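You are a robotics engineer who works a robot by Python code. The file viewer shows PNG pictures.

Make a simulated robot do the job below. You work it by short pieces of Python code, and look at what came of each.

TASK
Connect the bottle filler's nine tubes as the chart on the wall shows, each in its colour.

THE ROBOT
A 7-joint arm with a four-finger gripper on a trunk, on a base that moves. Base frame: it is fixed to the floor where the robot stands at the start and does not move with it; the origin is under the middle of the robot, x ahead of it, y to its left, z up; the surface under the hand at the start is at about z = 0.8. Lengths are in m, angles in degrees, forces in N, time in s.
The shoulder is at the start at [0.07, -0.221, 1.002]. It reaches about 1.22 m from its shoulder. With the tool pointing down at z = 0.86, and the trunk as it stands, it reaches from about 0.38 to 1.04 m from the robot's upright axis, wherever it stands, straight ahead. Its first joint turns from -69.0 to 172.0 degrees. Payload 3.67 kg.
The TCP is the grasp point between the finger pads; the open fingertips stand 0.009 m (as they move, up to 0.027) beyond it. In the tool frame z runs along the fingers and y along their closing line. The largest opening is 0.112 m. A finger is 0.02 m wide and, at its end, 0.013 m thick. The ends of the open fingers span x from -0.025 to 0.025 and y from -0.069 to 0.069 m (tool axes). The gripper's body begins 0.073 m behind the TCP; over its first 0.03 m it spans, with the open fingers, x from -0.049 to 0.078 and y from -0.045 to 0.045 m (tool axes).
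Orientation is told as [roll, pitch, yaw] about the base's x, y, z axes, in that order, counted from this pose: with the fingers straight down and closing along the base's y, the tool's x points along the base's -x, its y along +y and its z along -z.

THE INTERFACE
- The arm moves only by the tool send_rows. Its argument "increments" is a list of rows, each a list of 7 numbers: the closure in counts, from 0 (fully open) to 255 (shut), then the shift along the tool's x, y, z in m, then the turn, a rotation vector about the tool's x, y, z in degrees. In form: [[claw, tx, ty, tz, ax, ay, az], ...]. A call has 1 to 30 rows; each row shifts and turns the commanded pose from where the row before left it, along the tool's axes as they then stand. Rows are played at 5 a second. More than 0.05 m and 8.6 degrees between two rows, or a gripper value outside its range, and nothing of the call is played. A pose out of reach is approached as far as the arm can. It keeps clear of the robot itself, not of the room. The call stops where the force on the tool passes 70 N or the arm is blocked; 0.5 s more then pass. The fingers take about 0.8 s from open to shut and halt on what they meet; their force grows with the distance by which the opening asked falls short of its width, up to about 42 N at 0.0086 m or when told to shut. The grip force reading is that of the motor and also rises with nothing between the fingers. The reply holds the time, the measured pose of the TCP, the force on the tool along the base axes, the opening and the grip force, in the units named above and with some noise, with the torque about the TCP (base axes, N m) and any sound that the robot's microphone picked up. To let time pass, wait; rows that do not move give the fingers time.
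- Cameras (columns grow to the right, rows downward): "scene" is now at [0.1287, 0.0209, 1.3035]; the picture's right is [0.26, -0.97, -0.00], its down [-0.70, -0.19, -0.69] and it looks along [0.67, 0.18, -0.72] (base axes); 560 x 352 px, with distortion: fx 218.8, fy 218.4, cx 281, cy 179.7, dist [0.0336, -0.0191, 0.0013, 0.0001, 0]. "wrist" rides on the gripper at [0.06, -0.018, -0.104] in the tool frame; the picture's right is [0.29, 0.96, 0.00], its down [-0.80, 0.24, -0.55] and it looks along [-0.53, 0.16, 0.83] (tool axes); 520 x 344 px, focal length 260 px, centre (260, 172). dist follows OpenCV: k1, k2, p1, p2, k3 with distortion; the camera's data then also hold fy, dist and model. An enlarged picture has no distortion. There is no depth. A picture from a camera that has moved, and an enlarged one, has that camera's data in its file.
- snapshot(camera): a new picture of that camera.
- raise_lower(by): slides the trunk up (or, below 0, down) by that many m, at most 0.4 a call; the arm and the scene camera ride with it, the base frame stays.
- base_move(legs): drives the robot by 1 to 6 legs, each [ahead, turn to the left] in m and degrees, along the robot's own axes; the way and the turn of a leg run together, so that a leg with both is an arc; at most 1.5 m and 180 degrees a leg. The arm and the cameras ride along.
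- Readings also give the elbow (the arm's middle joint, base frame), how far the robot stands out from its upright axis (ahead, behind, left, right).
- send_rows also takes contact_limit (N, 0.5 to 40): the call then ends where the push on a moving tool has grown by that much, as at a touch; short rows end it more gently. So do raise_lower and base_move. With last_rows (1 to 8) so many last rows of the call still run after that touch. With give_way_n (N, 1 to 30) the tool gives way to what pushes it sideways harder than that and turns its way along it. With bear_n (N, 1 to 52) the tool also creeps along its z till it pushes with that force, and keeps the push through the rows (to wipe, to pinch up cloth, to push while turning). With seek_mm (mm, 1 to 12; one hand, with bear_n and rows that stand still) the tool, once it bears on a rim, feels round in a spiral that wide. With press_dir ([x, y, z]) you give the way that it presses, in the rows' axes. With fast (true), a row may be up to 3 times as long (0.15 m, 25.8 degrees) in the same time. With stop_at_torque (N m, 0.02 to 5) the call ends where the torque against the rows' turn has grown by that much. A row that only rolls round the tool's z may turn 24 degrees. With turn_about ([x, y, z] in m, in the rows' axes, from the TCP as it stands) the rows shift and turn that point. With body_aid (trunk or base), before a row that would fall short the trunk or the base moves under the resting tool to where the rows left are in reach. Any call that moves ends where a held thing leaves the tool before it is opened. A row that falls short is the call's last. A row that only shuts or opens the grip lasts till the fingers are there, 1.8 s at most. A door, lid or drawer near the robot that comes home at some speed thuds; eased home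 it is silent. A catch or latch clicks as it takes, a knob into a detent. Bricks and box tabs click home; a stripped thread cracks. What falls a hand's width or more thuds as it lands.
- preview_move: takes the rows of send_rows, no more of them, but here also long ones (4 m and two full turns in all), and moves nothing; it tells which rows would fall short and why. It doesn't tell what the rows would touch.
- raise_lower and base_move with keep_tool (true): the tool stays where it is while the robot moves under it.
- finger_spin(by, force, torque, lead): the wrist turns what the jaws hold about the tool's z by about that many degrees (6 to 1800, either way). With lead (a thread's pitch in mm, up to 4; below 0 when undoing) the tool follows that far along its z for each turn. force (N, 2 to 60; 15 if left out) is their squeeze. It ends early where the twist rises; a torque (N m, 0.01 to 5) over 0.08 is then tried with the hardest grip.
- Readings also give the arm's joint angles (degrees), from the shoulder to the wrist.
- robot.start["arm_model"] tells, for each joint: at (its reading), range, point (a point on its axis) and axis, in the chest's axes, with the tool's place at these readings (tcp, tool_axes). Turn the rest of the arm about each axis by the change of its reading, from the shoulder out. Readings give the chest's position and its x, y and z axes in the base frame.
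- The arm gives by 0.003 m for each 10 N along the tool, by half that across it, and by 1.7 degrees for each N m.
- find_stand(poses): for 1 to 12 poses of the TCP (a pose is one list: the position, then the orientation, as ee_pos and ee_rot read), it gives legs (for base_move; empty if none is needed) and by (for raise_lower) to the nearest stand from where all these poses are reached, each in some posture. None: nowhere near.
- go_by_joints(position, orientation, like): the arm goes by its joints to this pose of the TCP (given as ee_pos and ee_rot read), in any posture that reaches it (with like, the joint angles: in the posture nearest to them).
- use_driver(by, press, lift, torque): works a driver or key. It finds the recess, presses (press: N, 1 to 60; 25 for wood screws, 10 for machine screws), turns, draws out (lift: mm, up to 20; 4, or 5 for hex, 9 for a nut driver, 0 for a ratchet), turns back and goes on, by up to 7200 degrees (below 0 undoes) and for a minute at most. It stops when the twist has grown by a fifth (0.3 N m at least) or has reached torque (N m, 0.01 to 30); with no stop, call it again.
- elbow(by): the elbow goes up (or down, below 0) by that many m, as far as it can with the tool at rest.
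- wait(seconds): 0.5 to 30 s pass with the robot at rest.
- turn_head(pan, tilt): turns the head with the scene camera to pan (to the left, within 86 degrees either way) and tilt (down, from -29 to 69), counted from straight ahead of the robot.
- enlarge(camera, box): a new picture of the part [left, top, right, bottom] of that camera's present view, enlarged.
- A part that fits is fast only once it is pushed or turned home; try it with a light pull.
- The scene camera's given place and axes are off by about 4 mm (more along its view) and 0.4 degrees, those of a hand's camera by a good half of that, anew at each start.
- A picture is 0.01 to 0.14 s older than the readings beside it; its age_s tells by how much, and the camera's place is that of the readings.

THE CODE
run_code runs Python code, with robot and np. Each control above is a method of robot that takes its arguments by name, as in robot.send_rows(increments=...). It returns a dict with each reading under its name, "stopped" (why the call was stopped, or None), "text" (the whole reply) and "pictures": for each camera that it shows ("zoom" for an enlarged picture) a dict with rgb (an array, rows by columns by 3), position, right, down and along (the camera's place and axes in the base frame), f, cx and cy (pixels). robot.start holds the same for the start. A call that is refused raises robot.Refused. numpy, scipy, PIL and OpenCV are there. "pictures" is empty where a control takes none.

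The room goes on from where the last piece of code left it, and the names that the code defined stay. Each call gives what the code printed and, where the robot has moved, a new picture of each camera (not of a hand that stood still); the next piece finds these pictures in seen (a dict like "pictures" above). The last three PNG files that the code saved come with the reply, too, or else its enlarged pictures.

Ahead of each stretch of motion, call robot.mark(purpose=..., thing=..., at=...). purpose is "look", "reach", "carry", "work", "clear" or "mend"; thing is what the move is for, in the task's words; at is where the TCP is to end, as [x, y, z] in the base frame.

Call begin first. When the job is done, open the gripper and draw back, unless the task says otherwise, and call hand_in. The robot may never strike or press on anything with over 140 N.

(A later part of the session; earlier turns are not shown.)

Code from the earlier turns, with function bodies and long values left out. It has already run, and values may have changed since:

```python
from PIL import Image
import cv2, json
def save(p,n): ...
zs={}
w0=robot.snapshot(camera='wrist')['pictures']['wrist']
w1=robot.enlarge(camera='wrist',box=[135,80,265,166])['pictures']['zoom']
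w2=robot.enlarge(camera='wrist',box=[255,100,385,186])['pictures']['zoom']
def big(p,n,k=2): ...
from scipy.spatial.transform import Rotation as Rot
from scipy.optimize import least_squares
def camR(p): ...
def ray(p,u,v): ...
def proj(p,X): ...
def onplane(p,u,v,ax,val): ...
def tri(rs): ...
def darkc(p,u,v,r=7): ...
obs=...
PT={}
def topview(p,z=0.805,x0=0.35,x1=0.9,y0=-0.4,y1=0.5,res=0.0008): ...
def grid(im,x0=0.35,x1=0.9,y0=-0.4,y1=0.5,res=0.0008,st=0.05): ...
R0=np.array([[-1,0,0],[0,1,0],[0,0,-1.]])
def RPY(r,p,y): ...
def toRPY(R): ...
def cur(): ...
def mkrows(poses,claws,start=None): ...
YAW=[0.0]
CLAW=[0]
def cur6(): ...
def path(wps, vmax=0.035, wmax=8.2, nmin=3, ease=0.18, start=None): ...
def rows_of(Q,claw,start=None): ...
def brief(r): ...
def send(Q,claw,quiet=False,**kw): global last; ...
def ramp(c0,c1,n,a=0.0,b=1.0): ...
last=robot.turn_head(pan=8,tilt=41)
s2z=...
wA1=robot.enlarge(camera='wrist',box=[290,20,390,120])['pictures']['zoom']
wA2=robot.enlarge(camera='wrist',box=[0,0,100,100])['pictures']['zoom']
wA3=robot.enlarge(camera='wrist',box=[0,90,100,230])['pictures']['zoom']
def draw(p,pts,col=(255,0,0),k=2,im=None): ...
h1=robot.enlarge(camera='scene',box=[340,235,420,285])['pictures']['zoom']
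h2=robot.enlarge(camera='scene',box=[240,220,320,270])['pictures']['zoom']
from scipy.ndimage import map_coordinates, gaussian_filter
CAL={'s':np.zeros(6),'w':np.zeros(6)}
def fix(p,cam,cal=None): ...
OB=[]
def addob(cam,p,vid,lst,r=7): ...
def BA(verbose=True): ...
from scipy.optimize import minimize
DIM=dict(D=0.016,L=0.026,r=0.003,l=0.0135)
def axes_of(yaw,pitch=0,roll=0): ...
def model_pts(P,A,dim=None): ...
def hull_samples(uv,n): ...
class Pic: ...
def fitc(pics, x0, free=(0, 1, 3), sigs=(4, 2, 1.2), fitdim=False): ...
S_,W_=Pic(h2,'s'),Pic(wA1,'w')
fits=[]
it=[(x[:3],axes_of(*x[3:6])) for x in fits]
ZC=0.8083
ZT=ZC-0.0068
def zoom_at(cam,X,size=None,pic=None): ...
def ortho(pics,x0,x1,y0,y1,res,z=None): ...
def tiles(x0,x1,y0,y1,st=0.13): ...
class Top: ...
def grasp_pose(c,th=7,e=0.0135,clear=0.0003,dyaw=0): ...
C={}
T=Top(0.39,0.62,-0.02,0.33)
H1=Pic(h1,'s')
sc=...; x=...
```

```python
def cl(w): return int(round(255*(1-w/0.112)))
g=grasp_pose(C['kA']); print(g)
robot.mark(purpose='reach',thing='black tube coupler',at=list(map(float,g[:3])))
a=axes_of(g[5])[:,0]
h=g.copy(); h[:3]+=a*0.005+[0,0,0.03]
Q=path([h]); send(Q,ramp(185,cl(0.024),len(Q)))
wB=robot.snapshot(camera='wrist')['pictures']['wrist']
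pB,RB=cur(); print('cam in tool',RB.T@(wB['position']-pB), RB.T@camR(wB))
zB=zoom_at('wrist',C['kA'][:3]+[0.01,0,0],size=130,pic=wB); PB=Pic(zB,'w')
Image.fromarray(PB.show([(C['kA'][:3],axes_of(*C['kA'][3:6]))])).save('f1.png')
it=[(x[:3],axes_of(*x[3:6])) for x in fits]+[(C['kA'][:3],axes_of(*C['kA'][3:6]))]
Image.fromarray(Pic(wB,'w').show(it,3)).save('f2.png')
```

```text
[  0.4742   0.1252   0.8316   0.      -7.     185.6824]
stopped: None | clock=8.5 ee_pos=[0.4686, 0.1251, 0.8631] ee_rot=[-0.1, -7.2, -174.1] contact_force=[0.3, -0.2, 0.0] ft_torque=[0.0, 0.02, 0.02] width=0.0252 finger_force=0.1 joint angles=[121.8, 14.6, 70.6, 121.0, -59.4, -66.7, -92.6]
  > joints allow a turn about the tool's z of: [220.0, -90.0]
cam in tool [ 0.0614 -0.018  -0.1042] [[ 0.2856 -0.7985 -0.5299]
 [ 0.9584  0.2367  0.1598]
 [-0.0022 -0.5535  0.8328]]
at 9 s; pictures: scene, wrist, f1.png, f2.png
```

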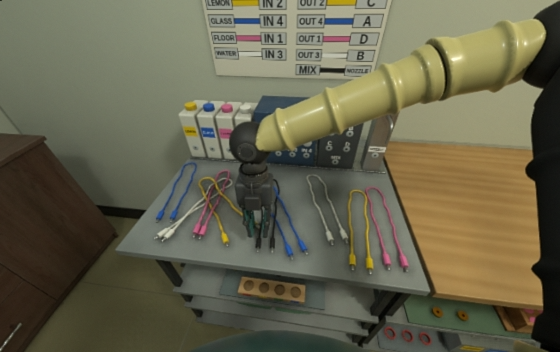

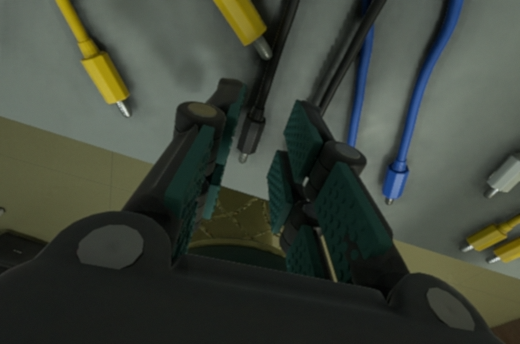

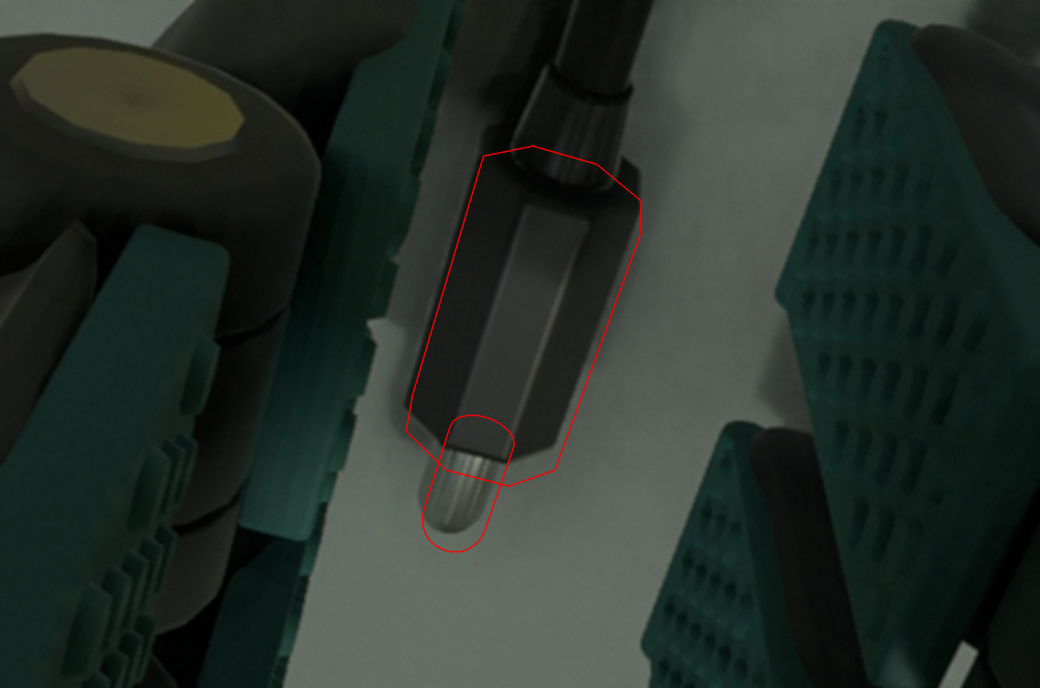

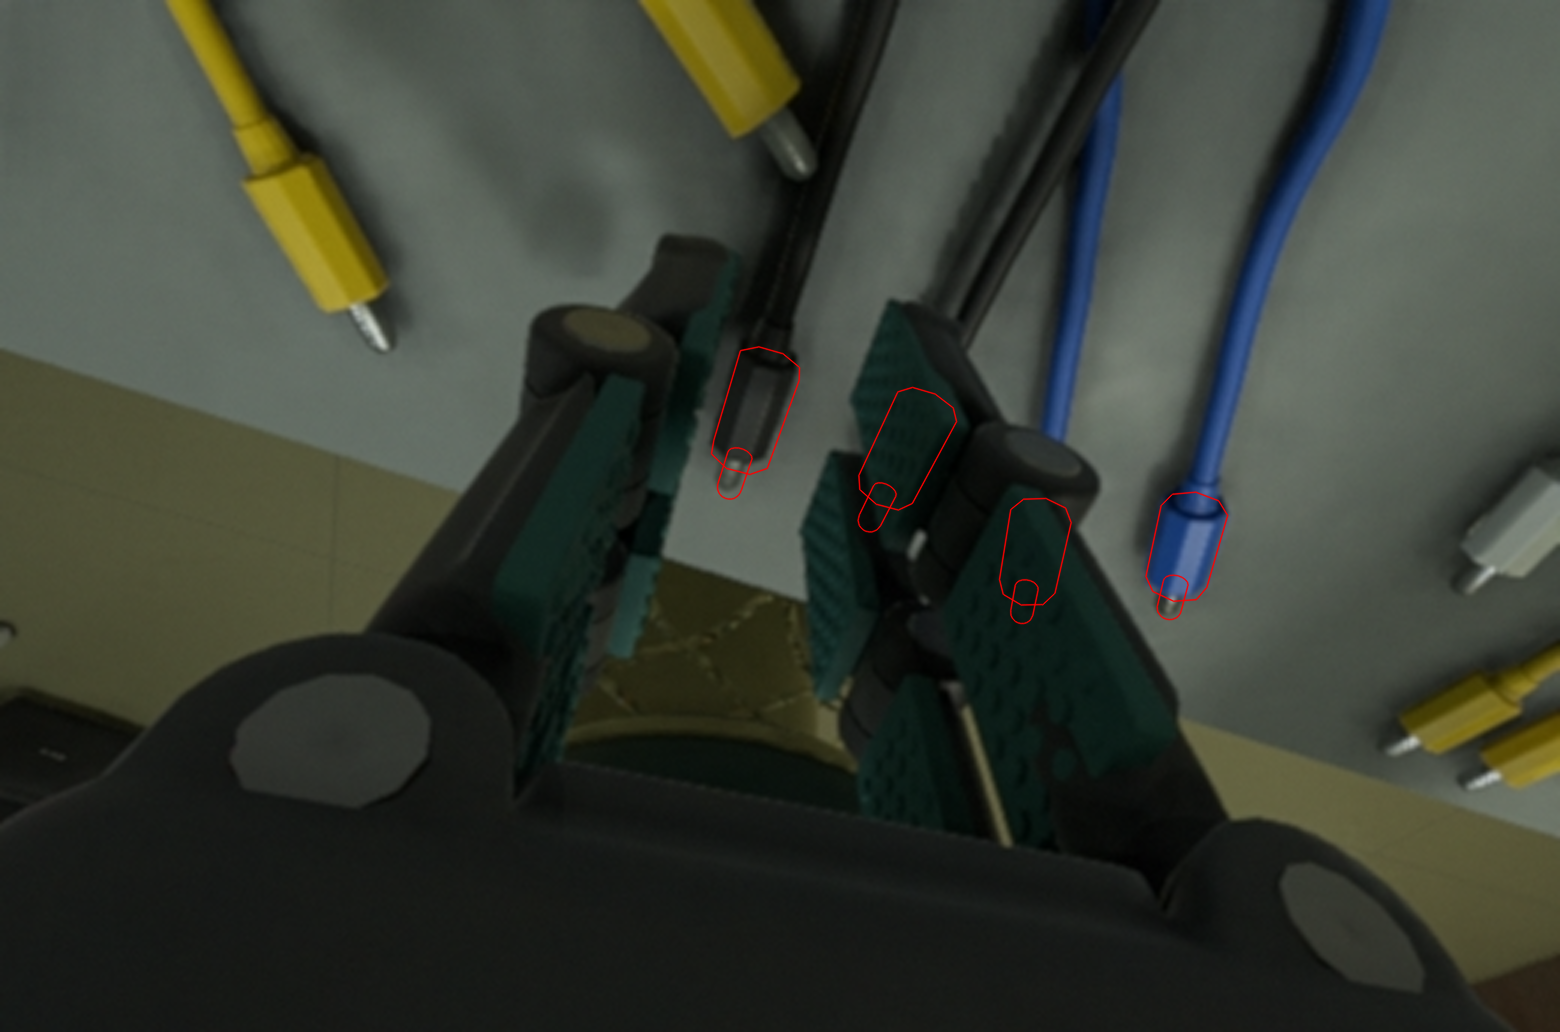

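```python
def centre(x): return np.array(x[:3])-axes_of(*x[3:6])[:,0]*0.013
def pseudo(name,pic,raw,cam,vid,x0):
    x,sc=fitc([pic],x0,sigs=(6,3,1.5) if cam=='w' else (3,1.5))
    u,v=pic.proj(centre(x))[0]; OB.append((cam,raw,name,u,v,vid)); PT.setdefault(name,centre(x)); print(name,vid,x[:4],round(sc,2)); return x
C['bM2']=fits[0][:6];C['bM1']=fits[1][:6]
C['yLA']=np.array([0.438,0.208,ZC,213,0,0]);C['yLB']=np.array([0.504,0.143,ZC,238,0,0])
C['yR1']=np.array([0.4165,-0.1155,ZC,174.6,0,0]);C['yR2']=np.array([0.4131,-0.1551,ZC,174,0,0])
sB=robot.snapshot(camera='scene')['pictures']['scene']
ims=[]
for n in ['kA','kB','bM1','bM2']: C[n]=pseudo(n,S_,h2,'s','s2',C[n])
for n in ['kB','bM1','bM2']: pseudo(n,W_,wA1,'w','wA',C[n])
for n in ['yLA','yR1','yR2']:
    z=zoom_at('scene',centre(C[n]),pic=sB); P_=Pic(z,'s'); C[n]=pseudo(n,P_,z,'s','s3',C[n])
    u,v=P_.proj(centre(C[n]))[0].astype(int); ims.append(P_.show([(C[n][:3],axes_of(*C[n][3:6]))],1)[max(v-60,0):,max(u-90,0):][:120,:180])
for n in ['kA','bM2','yLA','yR1']:
    z=zoom_at('wrist',centre(C[n]),size=110,pic=wB); P_=Pic(z,'w'); x=pseudo(n,P_,z,'w','wB',C[n]); ims.append(P_.show([(x[:3],axes_of(*x[3:6]))],1))
def mosaic(ims,n,cols=3,name='m.png'):
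    H=max(i.shape[0] for i in ims);W=max(i.shape[1] for i in ims); rows=int(np.ceil(len(ims)/cols))
    M=np.zeros((rows*H,cols*W,3),np.uint8)
    for k,i in enumerate(ims): M[k//cols*H:k//cols*H+i.shape[0],k%cols*W:k%cols*W+i.shape[1]]=i
    Image.fromarray(M).save(name)
mosaic([cv2.resize(i,(520,344)) for i in ims],0)
BA()
```

```text
kA s2 [  0.4328   0.1211   0.8083 185.5782] 0.56
kB s2 [  0.4375   0.0846   0.8084 186.2284] 0.58
bM1 s2 [  0.4229   0.0344   0.8082 206.2163] 0.69
bM2 s2 [  0.4404  -0.       0.8082 209.2983] 0.68
kB wA [  0.4379   0.0853   0.8084 184.4344] 0.52
bM1 wA [  0.4234   0.0339   0.8082 208.5337] 0.62
bM2 wA [  0.4408  -0.0004   0.8082 210.982 ] 0.61
yLA s3 [  0.4369   0.2084   0.8083 214.3899] 0.86
yR1 s3 [  0.4168  -0.1154   0.8083 174.882 ] 0.81
yR2 s3 [  0.4136  -0.1548   0.8083 174.3566] 0.82
kA wB [  0.435    0.122    0.8083 185.2124] 0.5
bM2 wB [  0.4415   0.0005   0.8082 209.1314] 0.55
yLA wB [  0.439    0.2083   0.8083 215.7733] 0.68
yR1 wB [  0.4182  -0.1138   0.8083 173.0465] 0.65
scene [-1.2246  1.7153 -6.1219] [ 0.0697 -0.4323  0.4727] 
wrist [1.1351 0.466  1.4728] [-0.0278  0.0251  0.014 ] sd [0.4997 1.432  1.7625] [0.1011 0.0937 0.1028]
s0 rms 0.14 [ 0.0049 -0.0082  0.0915  0.1888  0.0319  0.0567]
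s1 rms 0.09 [-0.0091  0.0056 -0.0957 -0.1796  0.0277 -0.1036]
s2 rms 0.19 [ 0.0472  0.0107  0.0366  0.0667 -0.0844  0.0546]
s3 rms 0.04 [-0.0293  0.002  -0.0331 -0.0682 -0.0024  0.018 ]
w0 rms 0.1 [ 0.0035  0.0929  0.0644 -0.0687  0.0816  0.0062]
wA rms 0.19 [ 0.0752 -0.0911 -0.1056  0.1154 -0.0551 -0.0285]
wB rms 0.05 [-0.094  -0.0116  0.0372 -0.0522 -0.0189  0.0262]
A [ 0.8026 -0.0583  0.9513] [0.7 0.6 2.5]
B [ 0.8024 -0.1182  0.9514] [0.8 0.6 2.5]
C [ 0.8024 -0.0583  0.8914] [0.8 0.6 2.7]
D [ 0.8024 -0.1182  0.8914] [0.9 0.6 2.7]
FLOOR [0.8028 0.3125 0.8533] [0.9 1.1 2.9]
GLASS [0.803  0.3805 0.8532] [1.  1.2 2.9]
IN1 [0.8027 0.1746 0.8533] [0.7 0.8 2.9]
IN2 [0.8027 0.1226 0.8533] [0.7 0.7 2.9]
IN3 [0.8026 0.0706 0.8534] [0.8 0.7 2.8]
IN4 [0.8025 0.0186 0.8534] [0.8 0.6 2.8]
LEMON [0.8024 0.448  0.8536] [9.6 6.1 7.1]
MIX [ 0.8023 -0.0882  0.8335] [0.9 0.6 2.9]
NOZZLE [ 0.8015 -0.2179  0.874 ] [8.3 2.8 6.1]
OUT1 [0.8029 0.1746 0.9431] [0.7 0.7 2.6]
OUT2 [0.8028 0.1226 0.9432] [0.7 0.7 2.6]
OUT3 [0.8027 0.0706 0.9432] [0.7 0.6 2.6]
OUT4 [0.8026 0.0186 0.9433] [0.7 0.6 2.6]
WATER [0.8028 0.2445 0.8533] [0.8 0.9 2.9]
bM1 [0.4349 0.0403 0.8068] [0.5 0.4 2.4]
bM2 [0.452  0.0065 0.8069] [0.4 0.4 2.3]
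kA [0.4467 0.123  0.8061] [0.5 0.4 2.4]
kB [0.4509 0.0865 0.8068] [0.5 0.4 2.4]
yLA [0.4483 0.2164 0.8061] [0.7 0.5 2.5]
yR1 [ 0.43   -0.1167  0.8067] [0.5 0.7 2.4]
yR2 [ 0.3904 -0.1357  0.8686] [13131403.4  7420512.  22333467.5]
at 9 s; pictures: m.png
```

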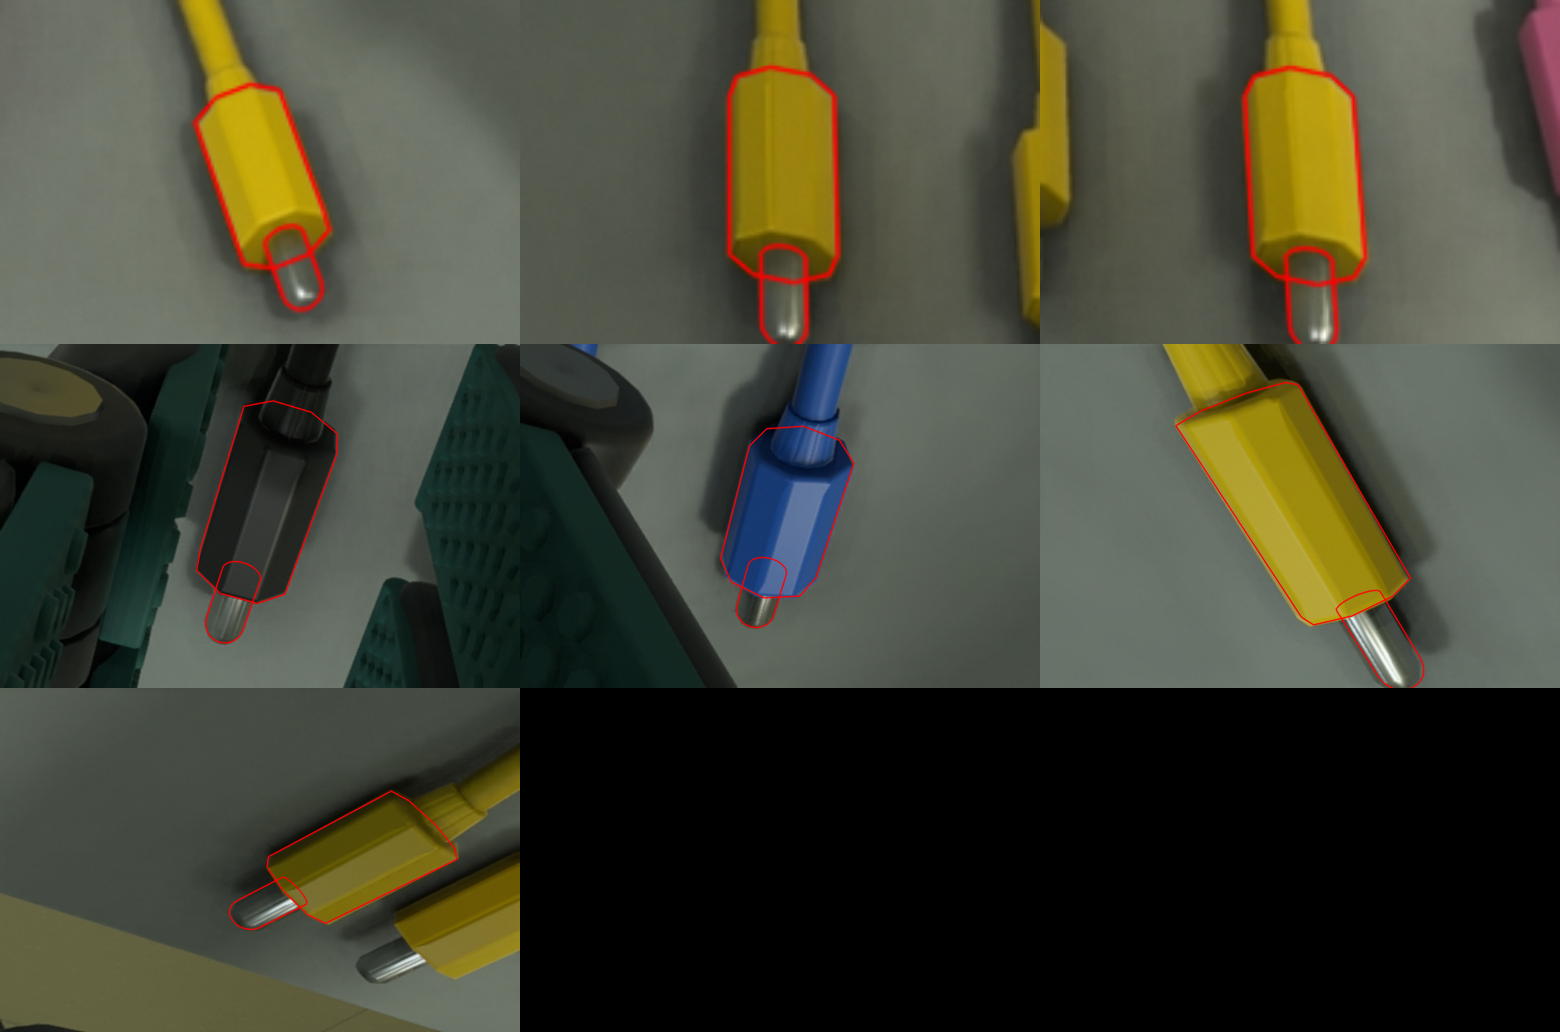

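```python
OB=[o for o in OB if o[2]!='yR2']; PT.pop('yR2')
MC=R0.T@camR(w0); MP=np.array([0.0603,-0.0182,-0.1032])
SAMP=[]
def tool_from(p):
    R=camR(p)@MC.T; return np.array(p['position'])-R@MP,R
def cur():
    return tool_from(robot.snapshot(camera='wrist')['pictures']['wrist'])
def cur6():
    p,R=cur(); r,pi,y=toRPY(R); y=y+360*np.round((YAW[0]-y)/360)
    return np.array([*p,r,pi,y])
for i in range(3): print(cur6())
ZC=0.8066; ZT=ZC-0.0068
x,sc=fitc([Pic(zB,'w')],[*C['kA'][:2],ZC,185.4],sigs=(6,3,1.5)); print(x); C['kA']=x
g=grasp_pose(C['kA'],clear=0); print(g)
g1=g.copy(); g1[2]+=0.005
send(path([g1],vmax=0.012,nmin=3),cl(0.024))
g2=g.copy(); g2[2]-=0.003
send(path([g2],vmax=0.0015,nmin=3),cl(0.024),contact_limit=3)
print(cur6(),g)
```

```text
[  0.4699   0.125    0.8639   0.0407  -7.1537 185.7204]
[  0.4699   0.125    0.8639   0.0407  -7.1537 185.7204]
[  0.4699   0.125    0.8639   0.0407  -7.1537 185.7204]
[  0.4341   0.122    0.8066 185.1712   0.       0.    ]
[  0.4755   0.1257   0.8296   0.      -7.     185.1712]
stopped: None | clock=9.6 ee_pos=[0.476, 0.1261, 0.8341] ee_rot=[0.0, -7.3, -174.9] contact_force=[-0.2, 0.4, -1.0] ft_torque=[-0.01, -0.03, 0.04] width=0.0252 finger_force=0.1 joint angles=[120.3, 13.5, 68.1, 120.6, -61.6, -64.5, -92.0]
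  > joints allow a turn about the tool's z of: [220.0, -90.0]
stopped: stopped in row 6: the force on the tool changed by as much as was asked; the commanded pose now lies on the row's line, as far along as the tool got | clock=11.3 ee_pos=[0.4746, 0.1271, 0.8309] ee_rot=[0.0, -6.7, -174.9] contact_force=[0.9, 1.3, 0.4] ft_torque=[-0.03, -0.01, 0.01] width=0.0252 finger_force=0.1 joint angles=[119.9, 13.5, 68.2, 121.0, -62.8, -64.3, -91.1]
  > joints allow a turn about the tool's z of: [220.0, -90.0]
  > stopped in row 6: the force on the tool changed by as much as was asked; the commanded pose now lies on the row's line, as far along as the tool got
[  0.4755   0.1272   0.8301   0.0074  -6.7285 185.1372] [  0.4755   0.1257   0.8296   0.      -7.     185.1712]
at 11 s; pictures: scene, wrist
```

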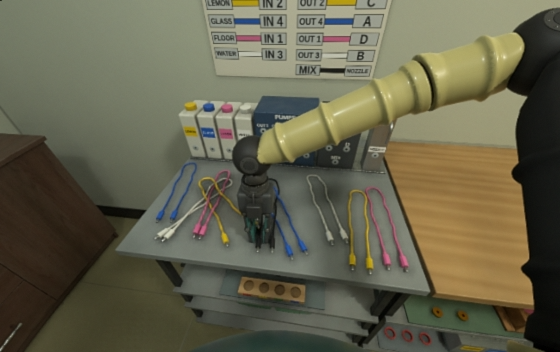

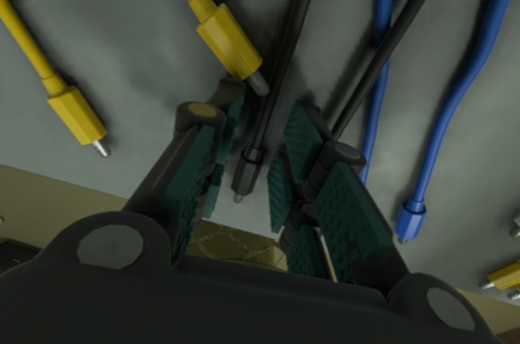

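```python
def grip(c,**kw):
    global last
    last=robot.send_rows(increments=[[c,0,0,0,0,0,0]],**kw); CLAW[0]=c; brief(last)
grip(255)
pG,RG=cur(); print(cur6())
zG=robot.enlarge(camera='wrist',box=[180,115,310,201+20])['pictures']['zoom']; PG=Pic(zG,'w')
x,sc=fitc([PG],C['kA'],sigs=(6,3,1.5)); print(x,sc)
Image.fromarray(PG.show([(x[:3],axes_of(*x[3:6]))],2.5)).save('f1.png')
zS=zoom_at('scene',centre(x)); PS=Pic(zS,'s')
Image.fromarray(PS.show([(x[:3],axes_of(*x[3:6]))],2)).save('f2.png')
print(RG.T@(x[:3]-pG))
```

```text
stopped: None | clock=11.8 ee_pos=[0.4742, 0.1261, 0.8294] ee_rot=[0.0, -6.7, -174.9] contact_force=[0.0, -0.2, 0.6] ft_torque=[-0.03, 0.04, 0.02] width=0.0143 finger_force=42.4 joint angles=[119.9, 13.5, 68.2, 121.1, -62.8, -64.2, -91.0]
  > mean force: [0.37, 0.04, 0.34]
  > joints allow a turn about the tool's z of: [220.0, -90.0]
[  0.4749   0.1271   0.8301  -0.0586  -6.7045 185.1281]
[  0.4333   0.1238   0.8066 185.3162   0.       0.    ] 0.43415930423334304
[-0.0387 -0.0003  0.0282]
at 12 s; pictures: scene, wrist, f1.png, f2.png
```

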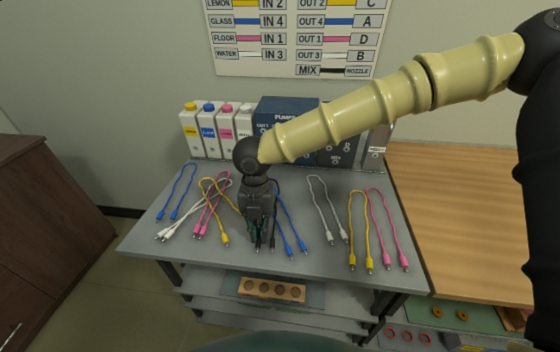

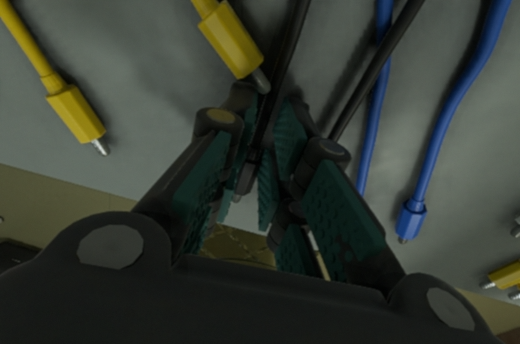

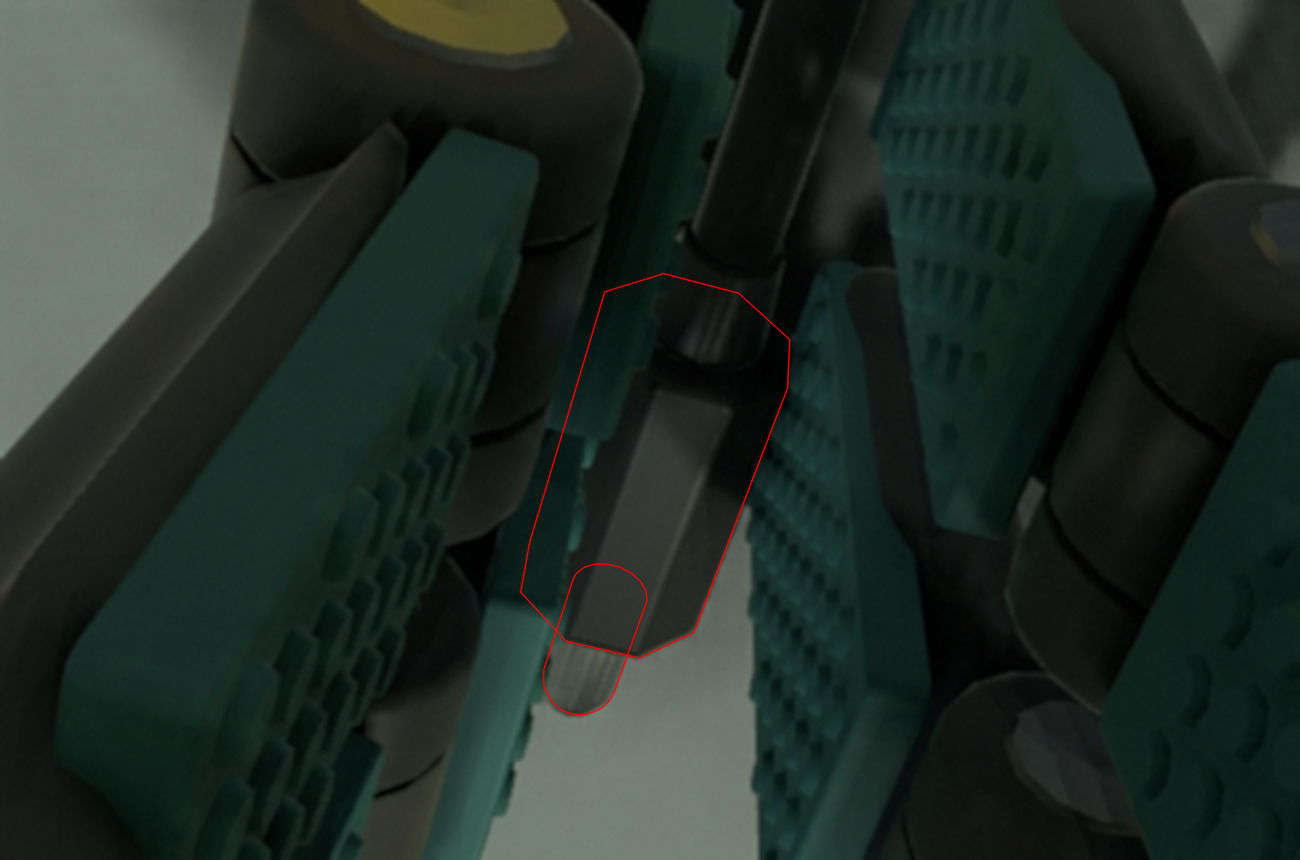

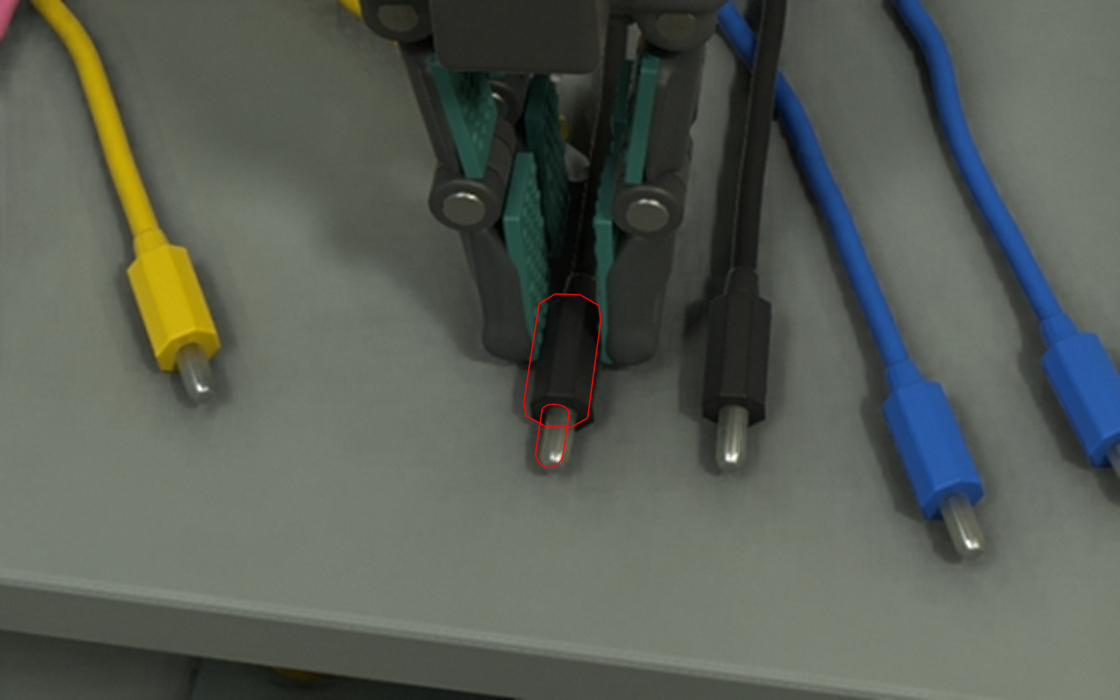

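```python
HP=RG.T@(x[:3]-pG); HA=RG.T@axes_of(*x[3:6])   # coupler in the hand
def tool_for(P,th=8,roll=0,yaw=0):
    R=Rot.from_euler('z',yaw,degrees=True).as_matrix()@Rot.from_euler('x',roll,degrees=True).as_matrix()@RPY(0,-th,0)
    return np.array([*(np.array(P)-R@HP),*toRPY(R)])
pre=tool_for(PT['MIX']-[0.013+0.012,0,0]); print(pre)
robot.mark(purpose='carry',thing='black tube to MIX',at=list(map(float,pre[:3])))
c=cur6()
Q=path([[c[0]-0.002,c[1],c[2]+0.05,0,-7,c[5]-6],[0.52,0.07,0.98,0,-7,90]])
print(len(Q)); send(Q,255)
zS=zoom_at('scene',cur()[0],size=180); big(zS,'f1.png',2.5)
zG2=robot.enlarge(camera='wrist',box=[180,115,310,221])['pictures']['zoom']
p_,R_=cur(); Image.fromarray(Pic(zG2,'w').show([(p_+R_@HP,R_@HA)],2)).save('f2.png')
```

```text
[ 0.7351 -0.0879  0.8561  0.     -8.      0.    ]
14
stopped: None | clock=15.0 ee_pos=[0.5201, 0.0697, 0.9808] ee_rot=[-0.4, -7.1, 90.3] contact_force=[0.4, 1.0, 0.5] ft_torque=[0.0, -0.01, 0.03] width=0.0143 finger_force=41.4 joint angles=[145.6, 19.6, 56.3, 121.0, -42.9, -55.0, -18.0]
  > joints allow a turn about the tool's z of: [240.0, -180.0]
at 16 s; pictures: scene, wrist, f1.png, f2.png
```

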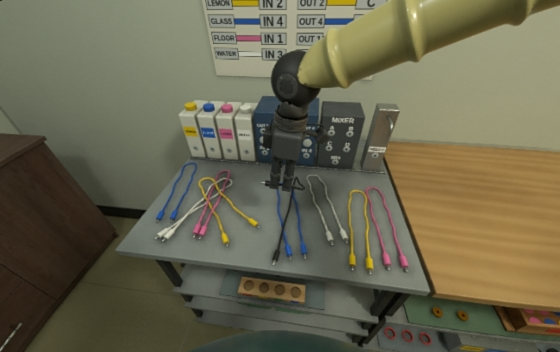

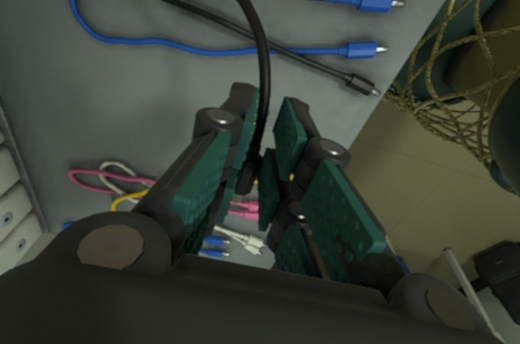

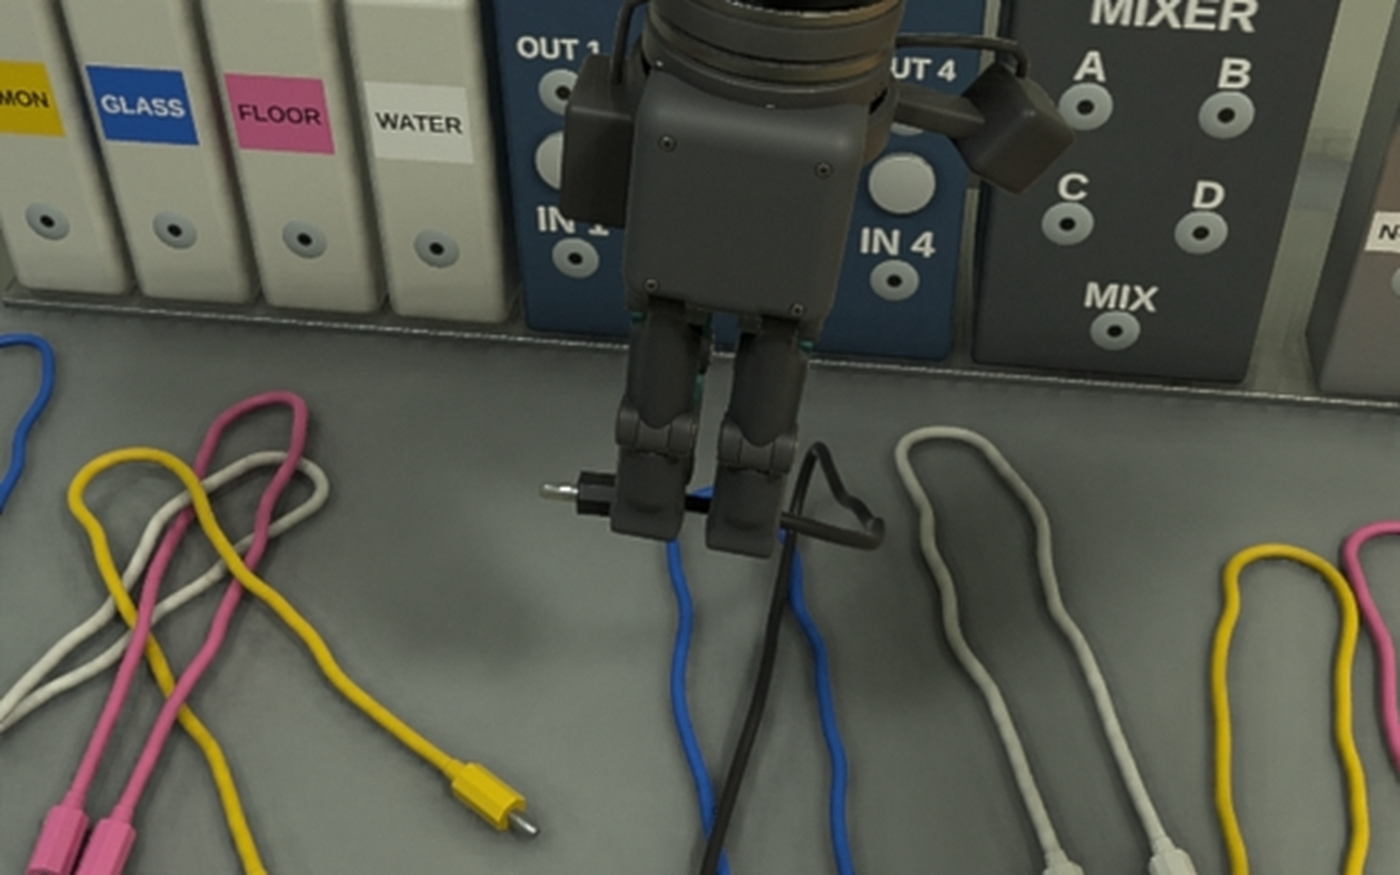

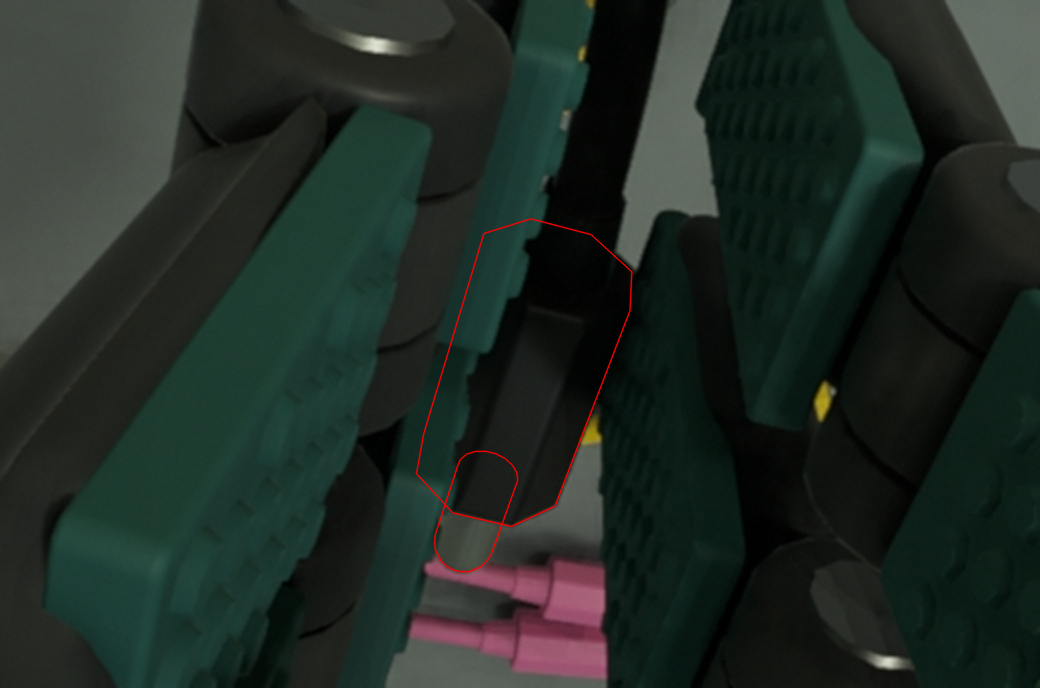

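```python
p_,R_=cur()
zS=zoom_at('scene',p_+R_@HP); PS=Pic(zS,'s')
Image.fromarray(PS.show([(p_+R_@HP,R_@HA)],3)[300:750,500:1200]).save('f1.png')
Q=path([[0.66,-0.055,0.90,0,-8,18],pre-[0.01,0,0,0,0,0],pre])
print(len(Q)); send(Q,255)
def lookport(name,save=True):
    w=robot.snapshot(camera='wrist')['pictures']['wrist']; p_,R_=tool_from(w)
    z=robot.enlarge(camera='wrist',box=[185,150,289,219+15])['pictures']['zoom']; P_=Pic(z,'w')
    im=P_.show([(p_+R_@HP,R_@HA)],2)
    an=np.linspace(0,2*np.pi,30)
    for r in (0.0035,0.011):
        uv=P_.proj(PT[name]+r*np.stack([0*an,np.cos(an),np.sin(an)],1)); cv2.polylines(im,[np.round(((uv+.5)*2-.5)*16).astype(np.int32)],True,(255,255,0),1,cv2.LINE_AA,4)
    if save: Image.fromarray(im).save('f2.png')
    return w,z,P_
w,z,P_=lookport('MIX'); print(cur6(),pre)
```

```text
13
stopped: None | clock=18.9 ee_pos=[0.7323, -0.0922, 0.8538] ee_rot=[-0.4, -7.8, -0.4] contact_force=[0.4, -0.4, -0.5] ft_torque=[-0.01, 0.0, 0.01] width=0.0143 finger_force=41.6 joint angles=[143.9, 7.4, 21.6, 107.7, -35.1, -37.3, 40.8]
  > joints allow a turn about the tool's z of: [120.0, -240.0]
[ 0.7324 -0.0898  0.8538 -0.359  -7.819  -0.2893] [ 0.7351 -0.0879  0.8561  0.     -8.      0.    ]
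at 19 s; pictures: scene, wrist, f1.png, f2.png
```

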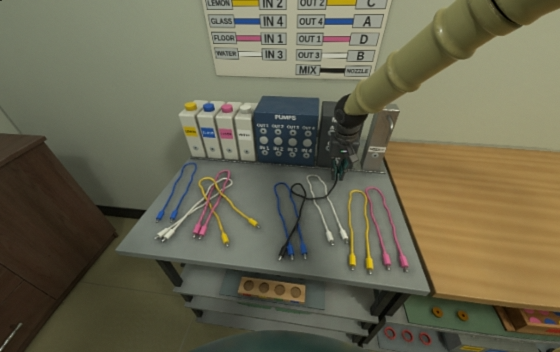

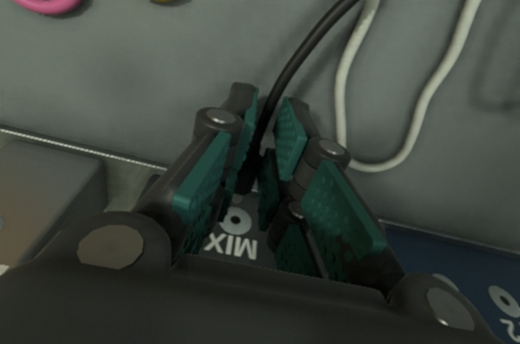

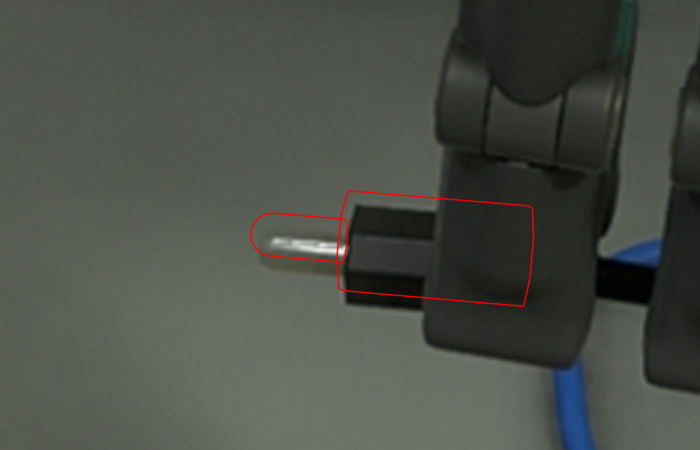

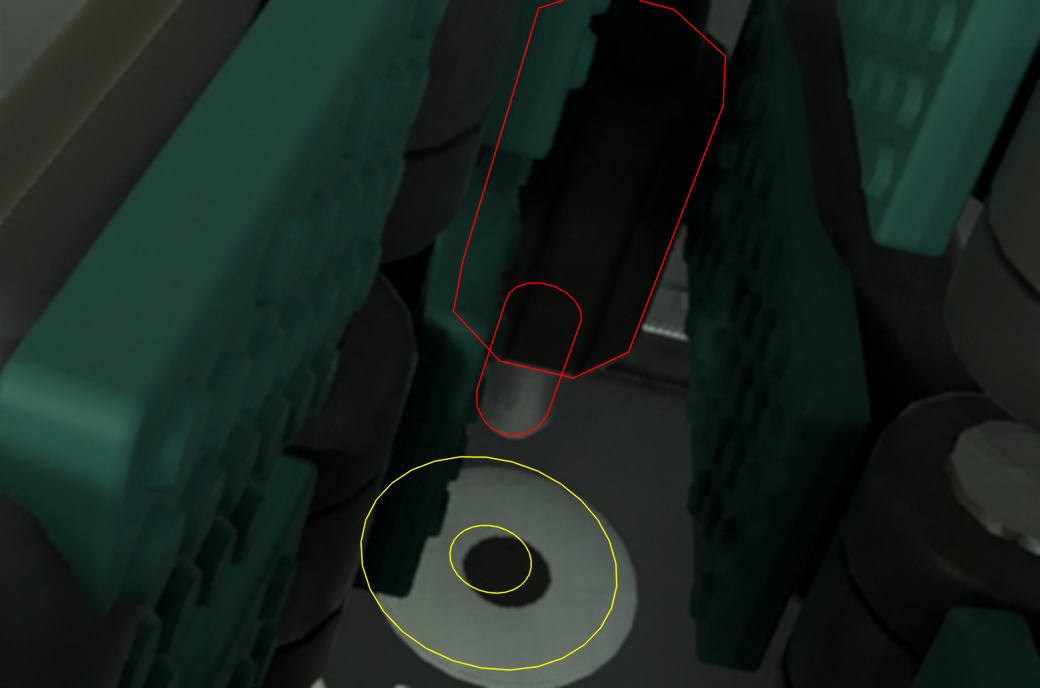

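```python
RD=[0.011,0.0037]
def disc_edges(pic,X,r,n=72,span=10,sign=0):
    an=np.linspace(0,2*np.pi,n,endpoint=False); D=np.stack([0*an,np.cos(an),np.sin(an)],1)
    uv=pic.proj(X+r*D); tg=np.roll(uv,-1,0)-np.roll(uv,1,0); nr=np.stack([tg[:,1],-tg[:,0]],1); nr/=np.linalg.norm(nr,axis=1)[:,None]
    nr*=np.sign(((uv-uv.mean(0))*nr).sum(1))[:,None]
    g=gaussian_filter(pic.rgb.astype(float).mean(2),0.8); t=np.arange(-span,span+.01,0.25)
    P=uv[:,None]+nr[:,None]*t[None,:,None]; I=map_coordinates(g,[P[...,1],P[...,0]],order=1,mode='nearest')
    d=gaussian_filter(np.gradient(I,axis=1),(0,2))*4; d=np.abs(d) if sign==0 else d*sign
    k=d.argmax(1); st=d.max(1); E=uv+nr*t[k][:,None]; H,W=g.shape
    gr=pic.rgb.astype(float); gr=(gr[...,1]-gr[...,0])/(gr[...,1]+5)
    green=np.maximum(*[map_coordinates(gaussian_filter(gr,1),[(E+s*nr)[:,1],(E+s*nr)[:,0]],order=1,mode='nearest') for s in (-3,3)])
    ok=(k>1)&(k<len(t)-2)&(st>0.35*np.percentile(st,70))&(E[:,0]>3)&(E[:,0]<W-4)&(E[:,1]>3)&(E[:,1]<H-4)
    return E[ok]
def circ_res(pic,E,X,r):
    d=np.c_[(E-pic.c)/pic.f,np.ones(len(E))]@pic.R.T; P=pic.o+d*((X[0]-pic.o[0])/d[:,0])[:,None]
    return (np.linalg.norm(P-X,axis=1)-r)*1e3
def fitdisc(pic,X0,mode='xyz',span=(12,5,3),sign=0):
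    X=np.array(X0,float); rr=list(RD)
    for sp in span:
        E0=disc_edges(pic,X,rr[0],span=sp,sign=sign); E1=disc_edges(pic,X,rr[1],n=36,span=min(sp,8),sign=1)
        if mode=='xyz':
            f=lambda q:np.r_[circ_res(pic,E0,X+q*1e-3,rr[0]),circ_res(pic,E1,X+q*1e-3,rr[1])*0.7]
            s=least_squares(f,np.zeros(3),loss='cauchy',f_scale=0.06); X=X+s.x*1e-3
        else:
            f=lambda q:np.r_[circ_res(pic,E0,X+[0,q[0]*1e-3,q[1]*1e-3],q[2]*1e-3),circ_res(pic,E1,X+[0,q[0]*1e-3,q[1]*1e-3],q[3]*1e-3)*0.7]
            s=least_squares(f,[0,0,rr[0]*1e3,rr[1]*1e3],loss='cauchy',f_scale=0.06); X=X+[0,s.x[0]*1e-3,s.x[1]*1e-3]; rr=list(s.x[2:]*1e-3)
    return X,rr,(np.abs(s.fun)<0.12).sum(),np.vstack([E0,E1])
for pic,cam,n in [(wA2,'w','IN2'),(s2z[2],'s','MIX'),(s2z[2],'s','A'),(s2z[2],'s','D'),(s2z[1],'s','IN3'),(s2z[1],'s','OUT3'),(w1,'w','A')]:
    X,rr,k,E=fitdisc(Pic(pic,cam),PT[n],'r',span=(4,3),sign=-1); print(n,(X-PT[n])*1e3,np.array(rr)*1e3,k)
z=robot.enlarge(camera='wrist',box=[190,180,281,240])['pictures']['zoom']; P_=Pic(z,'w')
u,v=darkc(z,*P_.proj(PT['MIX'])[0]+[10,8],r=35); X0=onplane(P_.p,u,v,0,PT['MIX'][0])
X,rr,k,E=fitdisc(P_,X0,'r',sign=-1); print(X,(X-PT['MIX'])*1e3,np.array(rr)*1e3,k)
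im=cv2.resize(z['rgb'],None,fx=2,fy=2)
for e in E: cv2.circle(im,(int(e[0]*2+1),int(e[1]*2+1)),1,(255,0,0),-1)
Image.fromarray(im).save('f1.png')
```

```text
IN2 [0.     0.0432 0.4049] [11.5379  3.822 ] 82
MIX [ 0.     -0.1696  0.2168] [11.4296  3.3899] 65
A [ 0.     -0.1269  0.2006] [11.413   3.7005] 76
D [ 0.     -0.1243  0.1984] [11.4069  3.6957] 76
IN3 [ 0.     -0.0392  0.1658] [11.4483  3.6905] 69
OUT3 [ 0.     -0.0754  0.2458] [11.4534  3.6516] 84
A [ 0.     -0.1444  0.1755] [11.441   3.5023] 57
[ 0.8023 -0.0867  0.8348] [0.     1.4689 1.3244] [11.3984  3.8774] 72
at 19 s; pictures: f1.png
```

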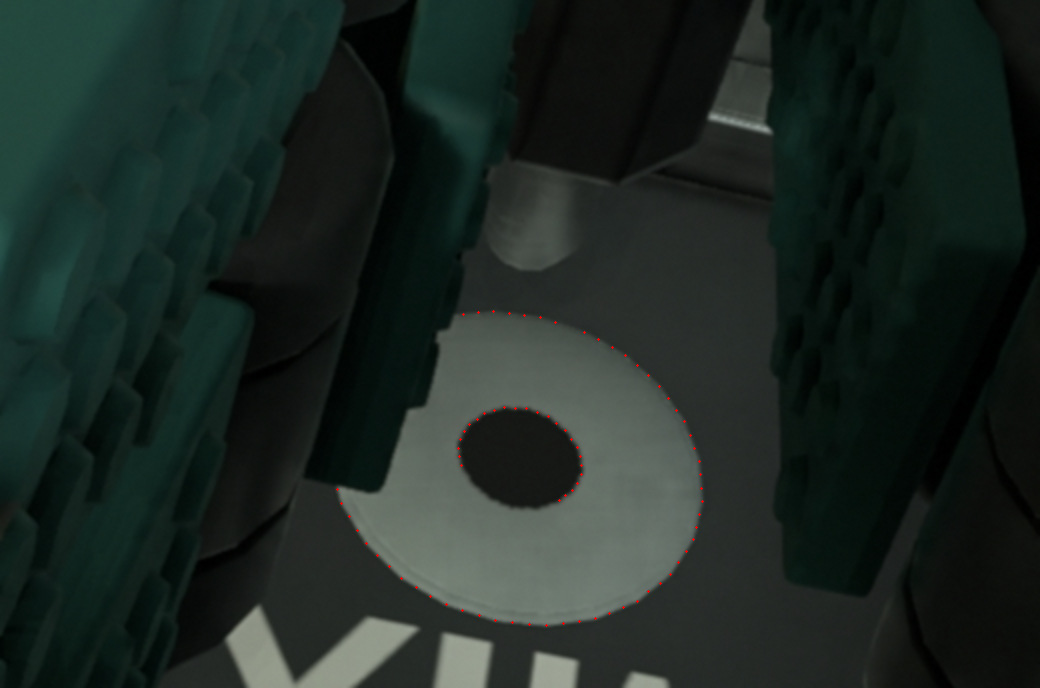

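```python
RD=[0.0114,0.00388]
Xp=X.copy()
t0=tool_for(Xp-[0.013+0.004,0,0])
send(path([t0],vmax=0.006,nmin=3),255)
def measure_port(name,X0=None,save=True,mode='xyz'):
    w=robot.snapshot(camera='wrist')['pictures']['wrist']; p_,R_=tool_from(w)
    X0=PT[name] if X0 is None else X0
    u,v=proj(fix(w,'w'),X0)[0]; l,t=int(u-45),int(v-38)
    z=robot.enlarge(camera='wrist',box=[l,t,l+91,t+60])['pictures']['zoom']; P_=Pic(z,'w')
    best=None
    for dy in (0,-0.002,0.002):
        for dz in (0,-0.002,0.002):
            try: X,rr,k,E=fitdisc(P_,X0+[0,dy,dz],'r',sign=0 if name in('LEMON','GLASS','FLOOR','WATER','NOZZLE') else -1)
            except Exception as ex: continue
            if abs(rr[0]-RD[0])<0.0005 and (best is None or k>best[2]): best=(X,rr,k,E)
    if best is None: print('no disc fit'); best=(X0,RD,0,[])
    X,rr,k,E=best
    im=P_.show([(p_+R_@HP,R_@HA)],2); an=np.linspace(0,2*np.pi,40)
    for r in rr:
        uv=P_.proj(X+r*np.stack([0*an,np.cos(an),np.sin(an)],1)); cv2.polylines(im,[np.round(((uv+.5)*2-.5)*16).astype(np.int32)],True,(255,255,0),1,cv2.LINE_AA,4)
    if save: Image.fromarray(im).save('port.png')
    tip=p_+R_@HP+R_@HA[:,0]*0.013
    print(name,'port',X,'d',((X-PT[name])*1e3).round(1),'radii',(np.array(rr)*1e3).round(2),'n',k,'| port-tip mm',((X-tip)*1e3).round(1),'axis',(R_@HA[:,0]).round(3))
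    return X,tip
X,tip=measure_port('MIX',Xp)
```

```text
stopped: None | clock=20.4 ee_pos=[0.7437, -0.0872, 0.8572] ee_rot=[0.2, -8.0, 0.0] contact_force=[-0.2, 0.6, -0.7] ft_torque=[0.02, 0.02, -0.02] width=0.0143 finger_force=41.8 joint angles=[143.2, 7.6, 22.2, 106.1, -34.8, -37.9, 39.9]
  > joints allow a turn about the tool's z of: [120.0, -230.0]
MIX port [ 0.8023 -0.0881  0.8341] d [0.  0.1 0.6] radii [11.38  3.35] n 43 | port-tip mm [ 3.3 -1.4  0.3] axis [1.    0.004 0.023]
at 20 s; pictures: scene, wrist, port.png
```

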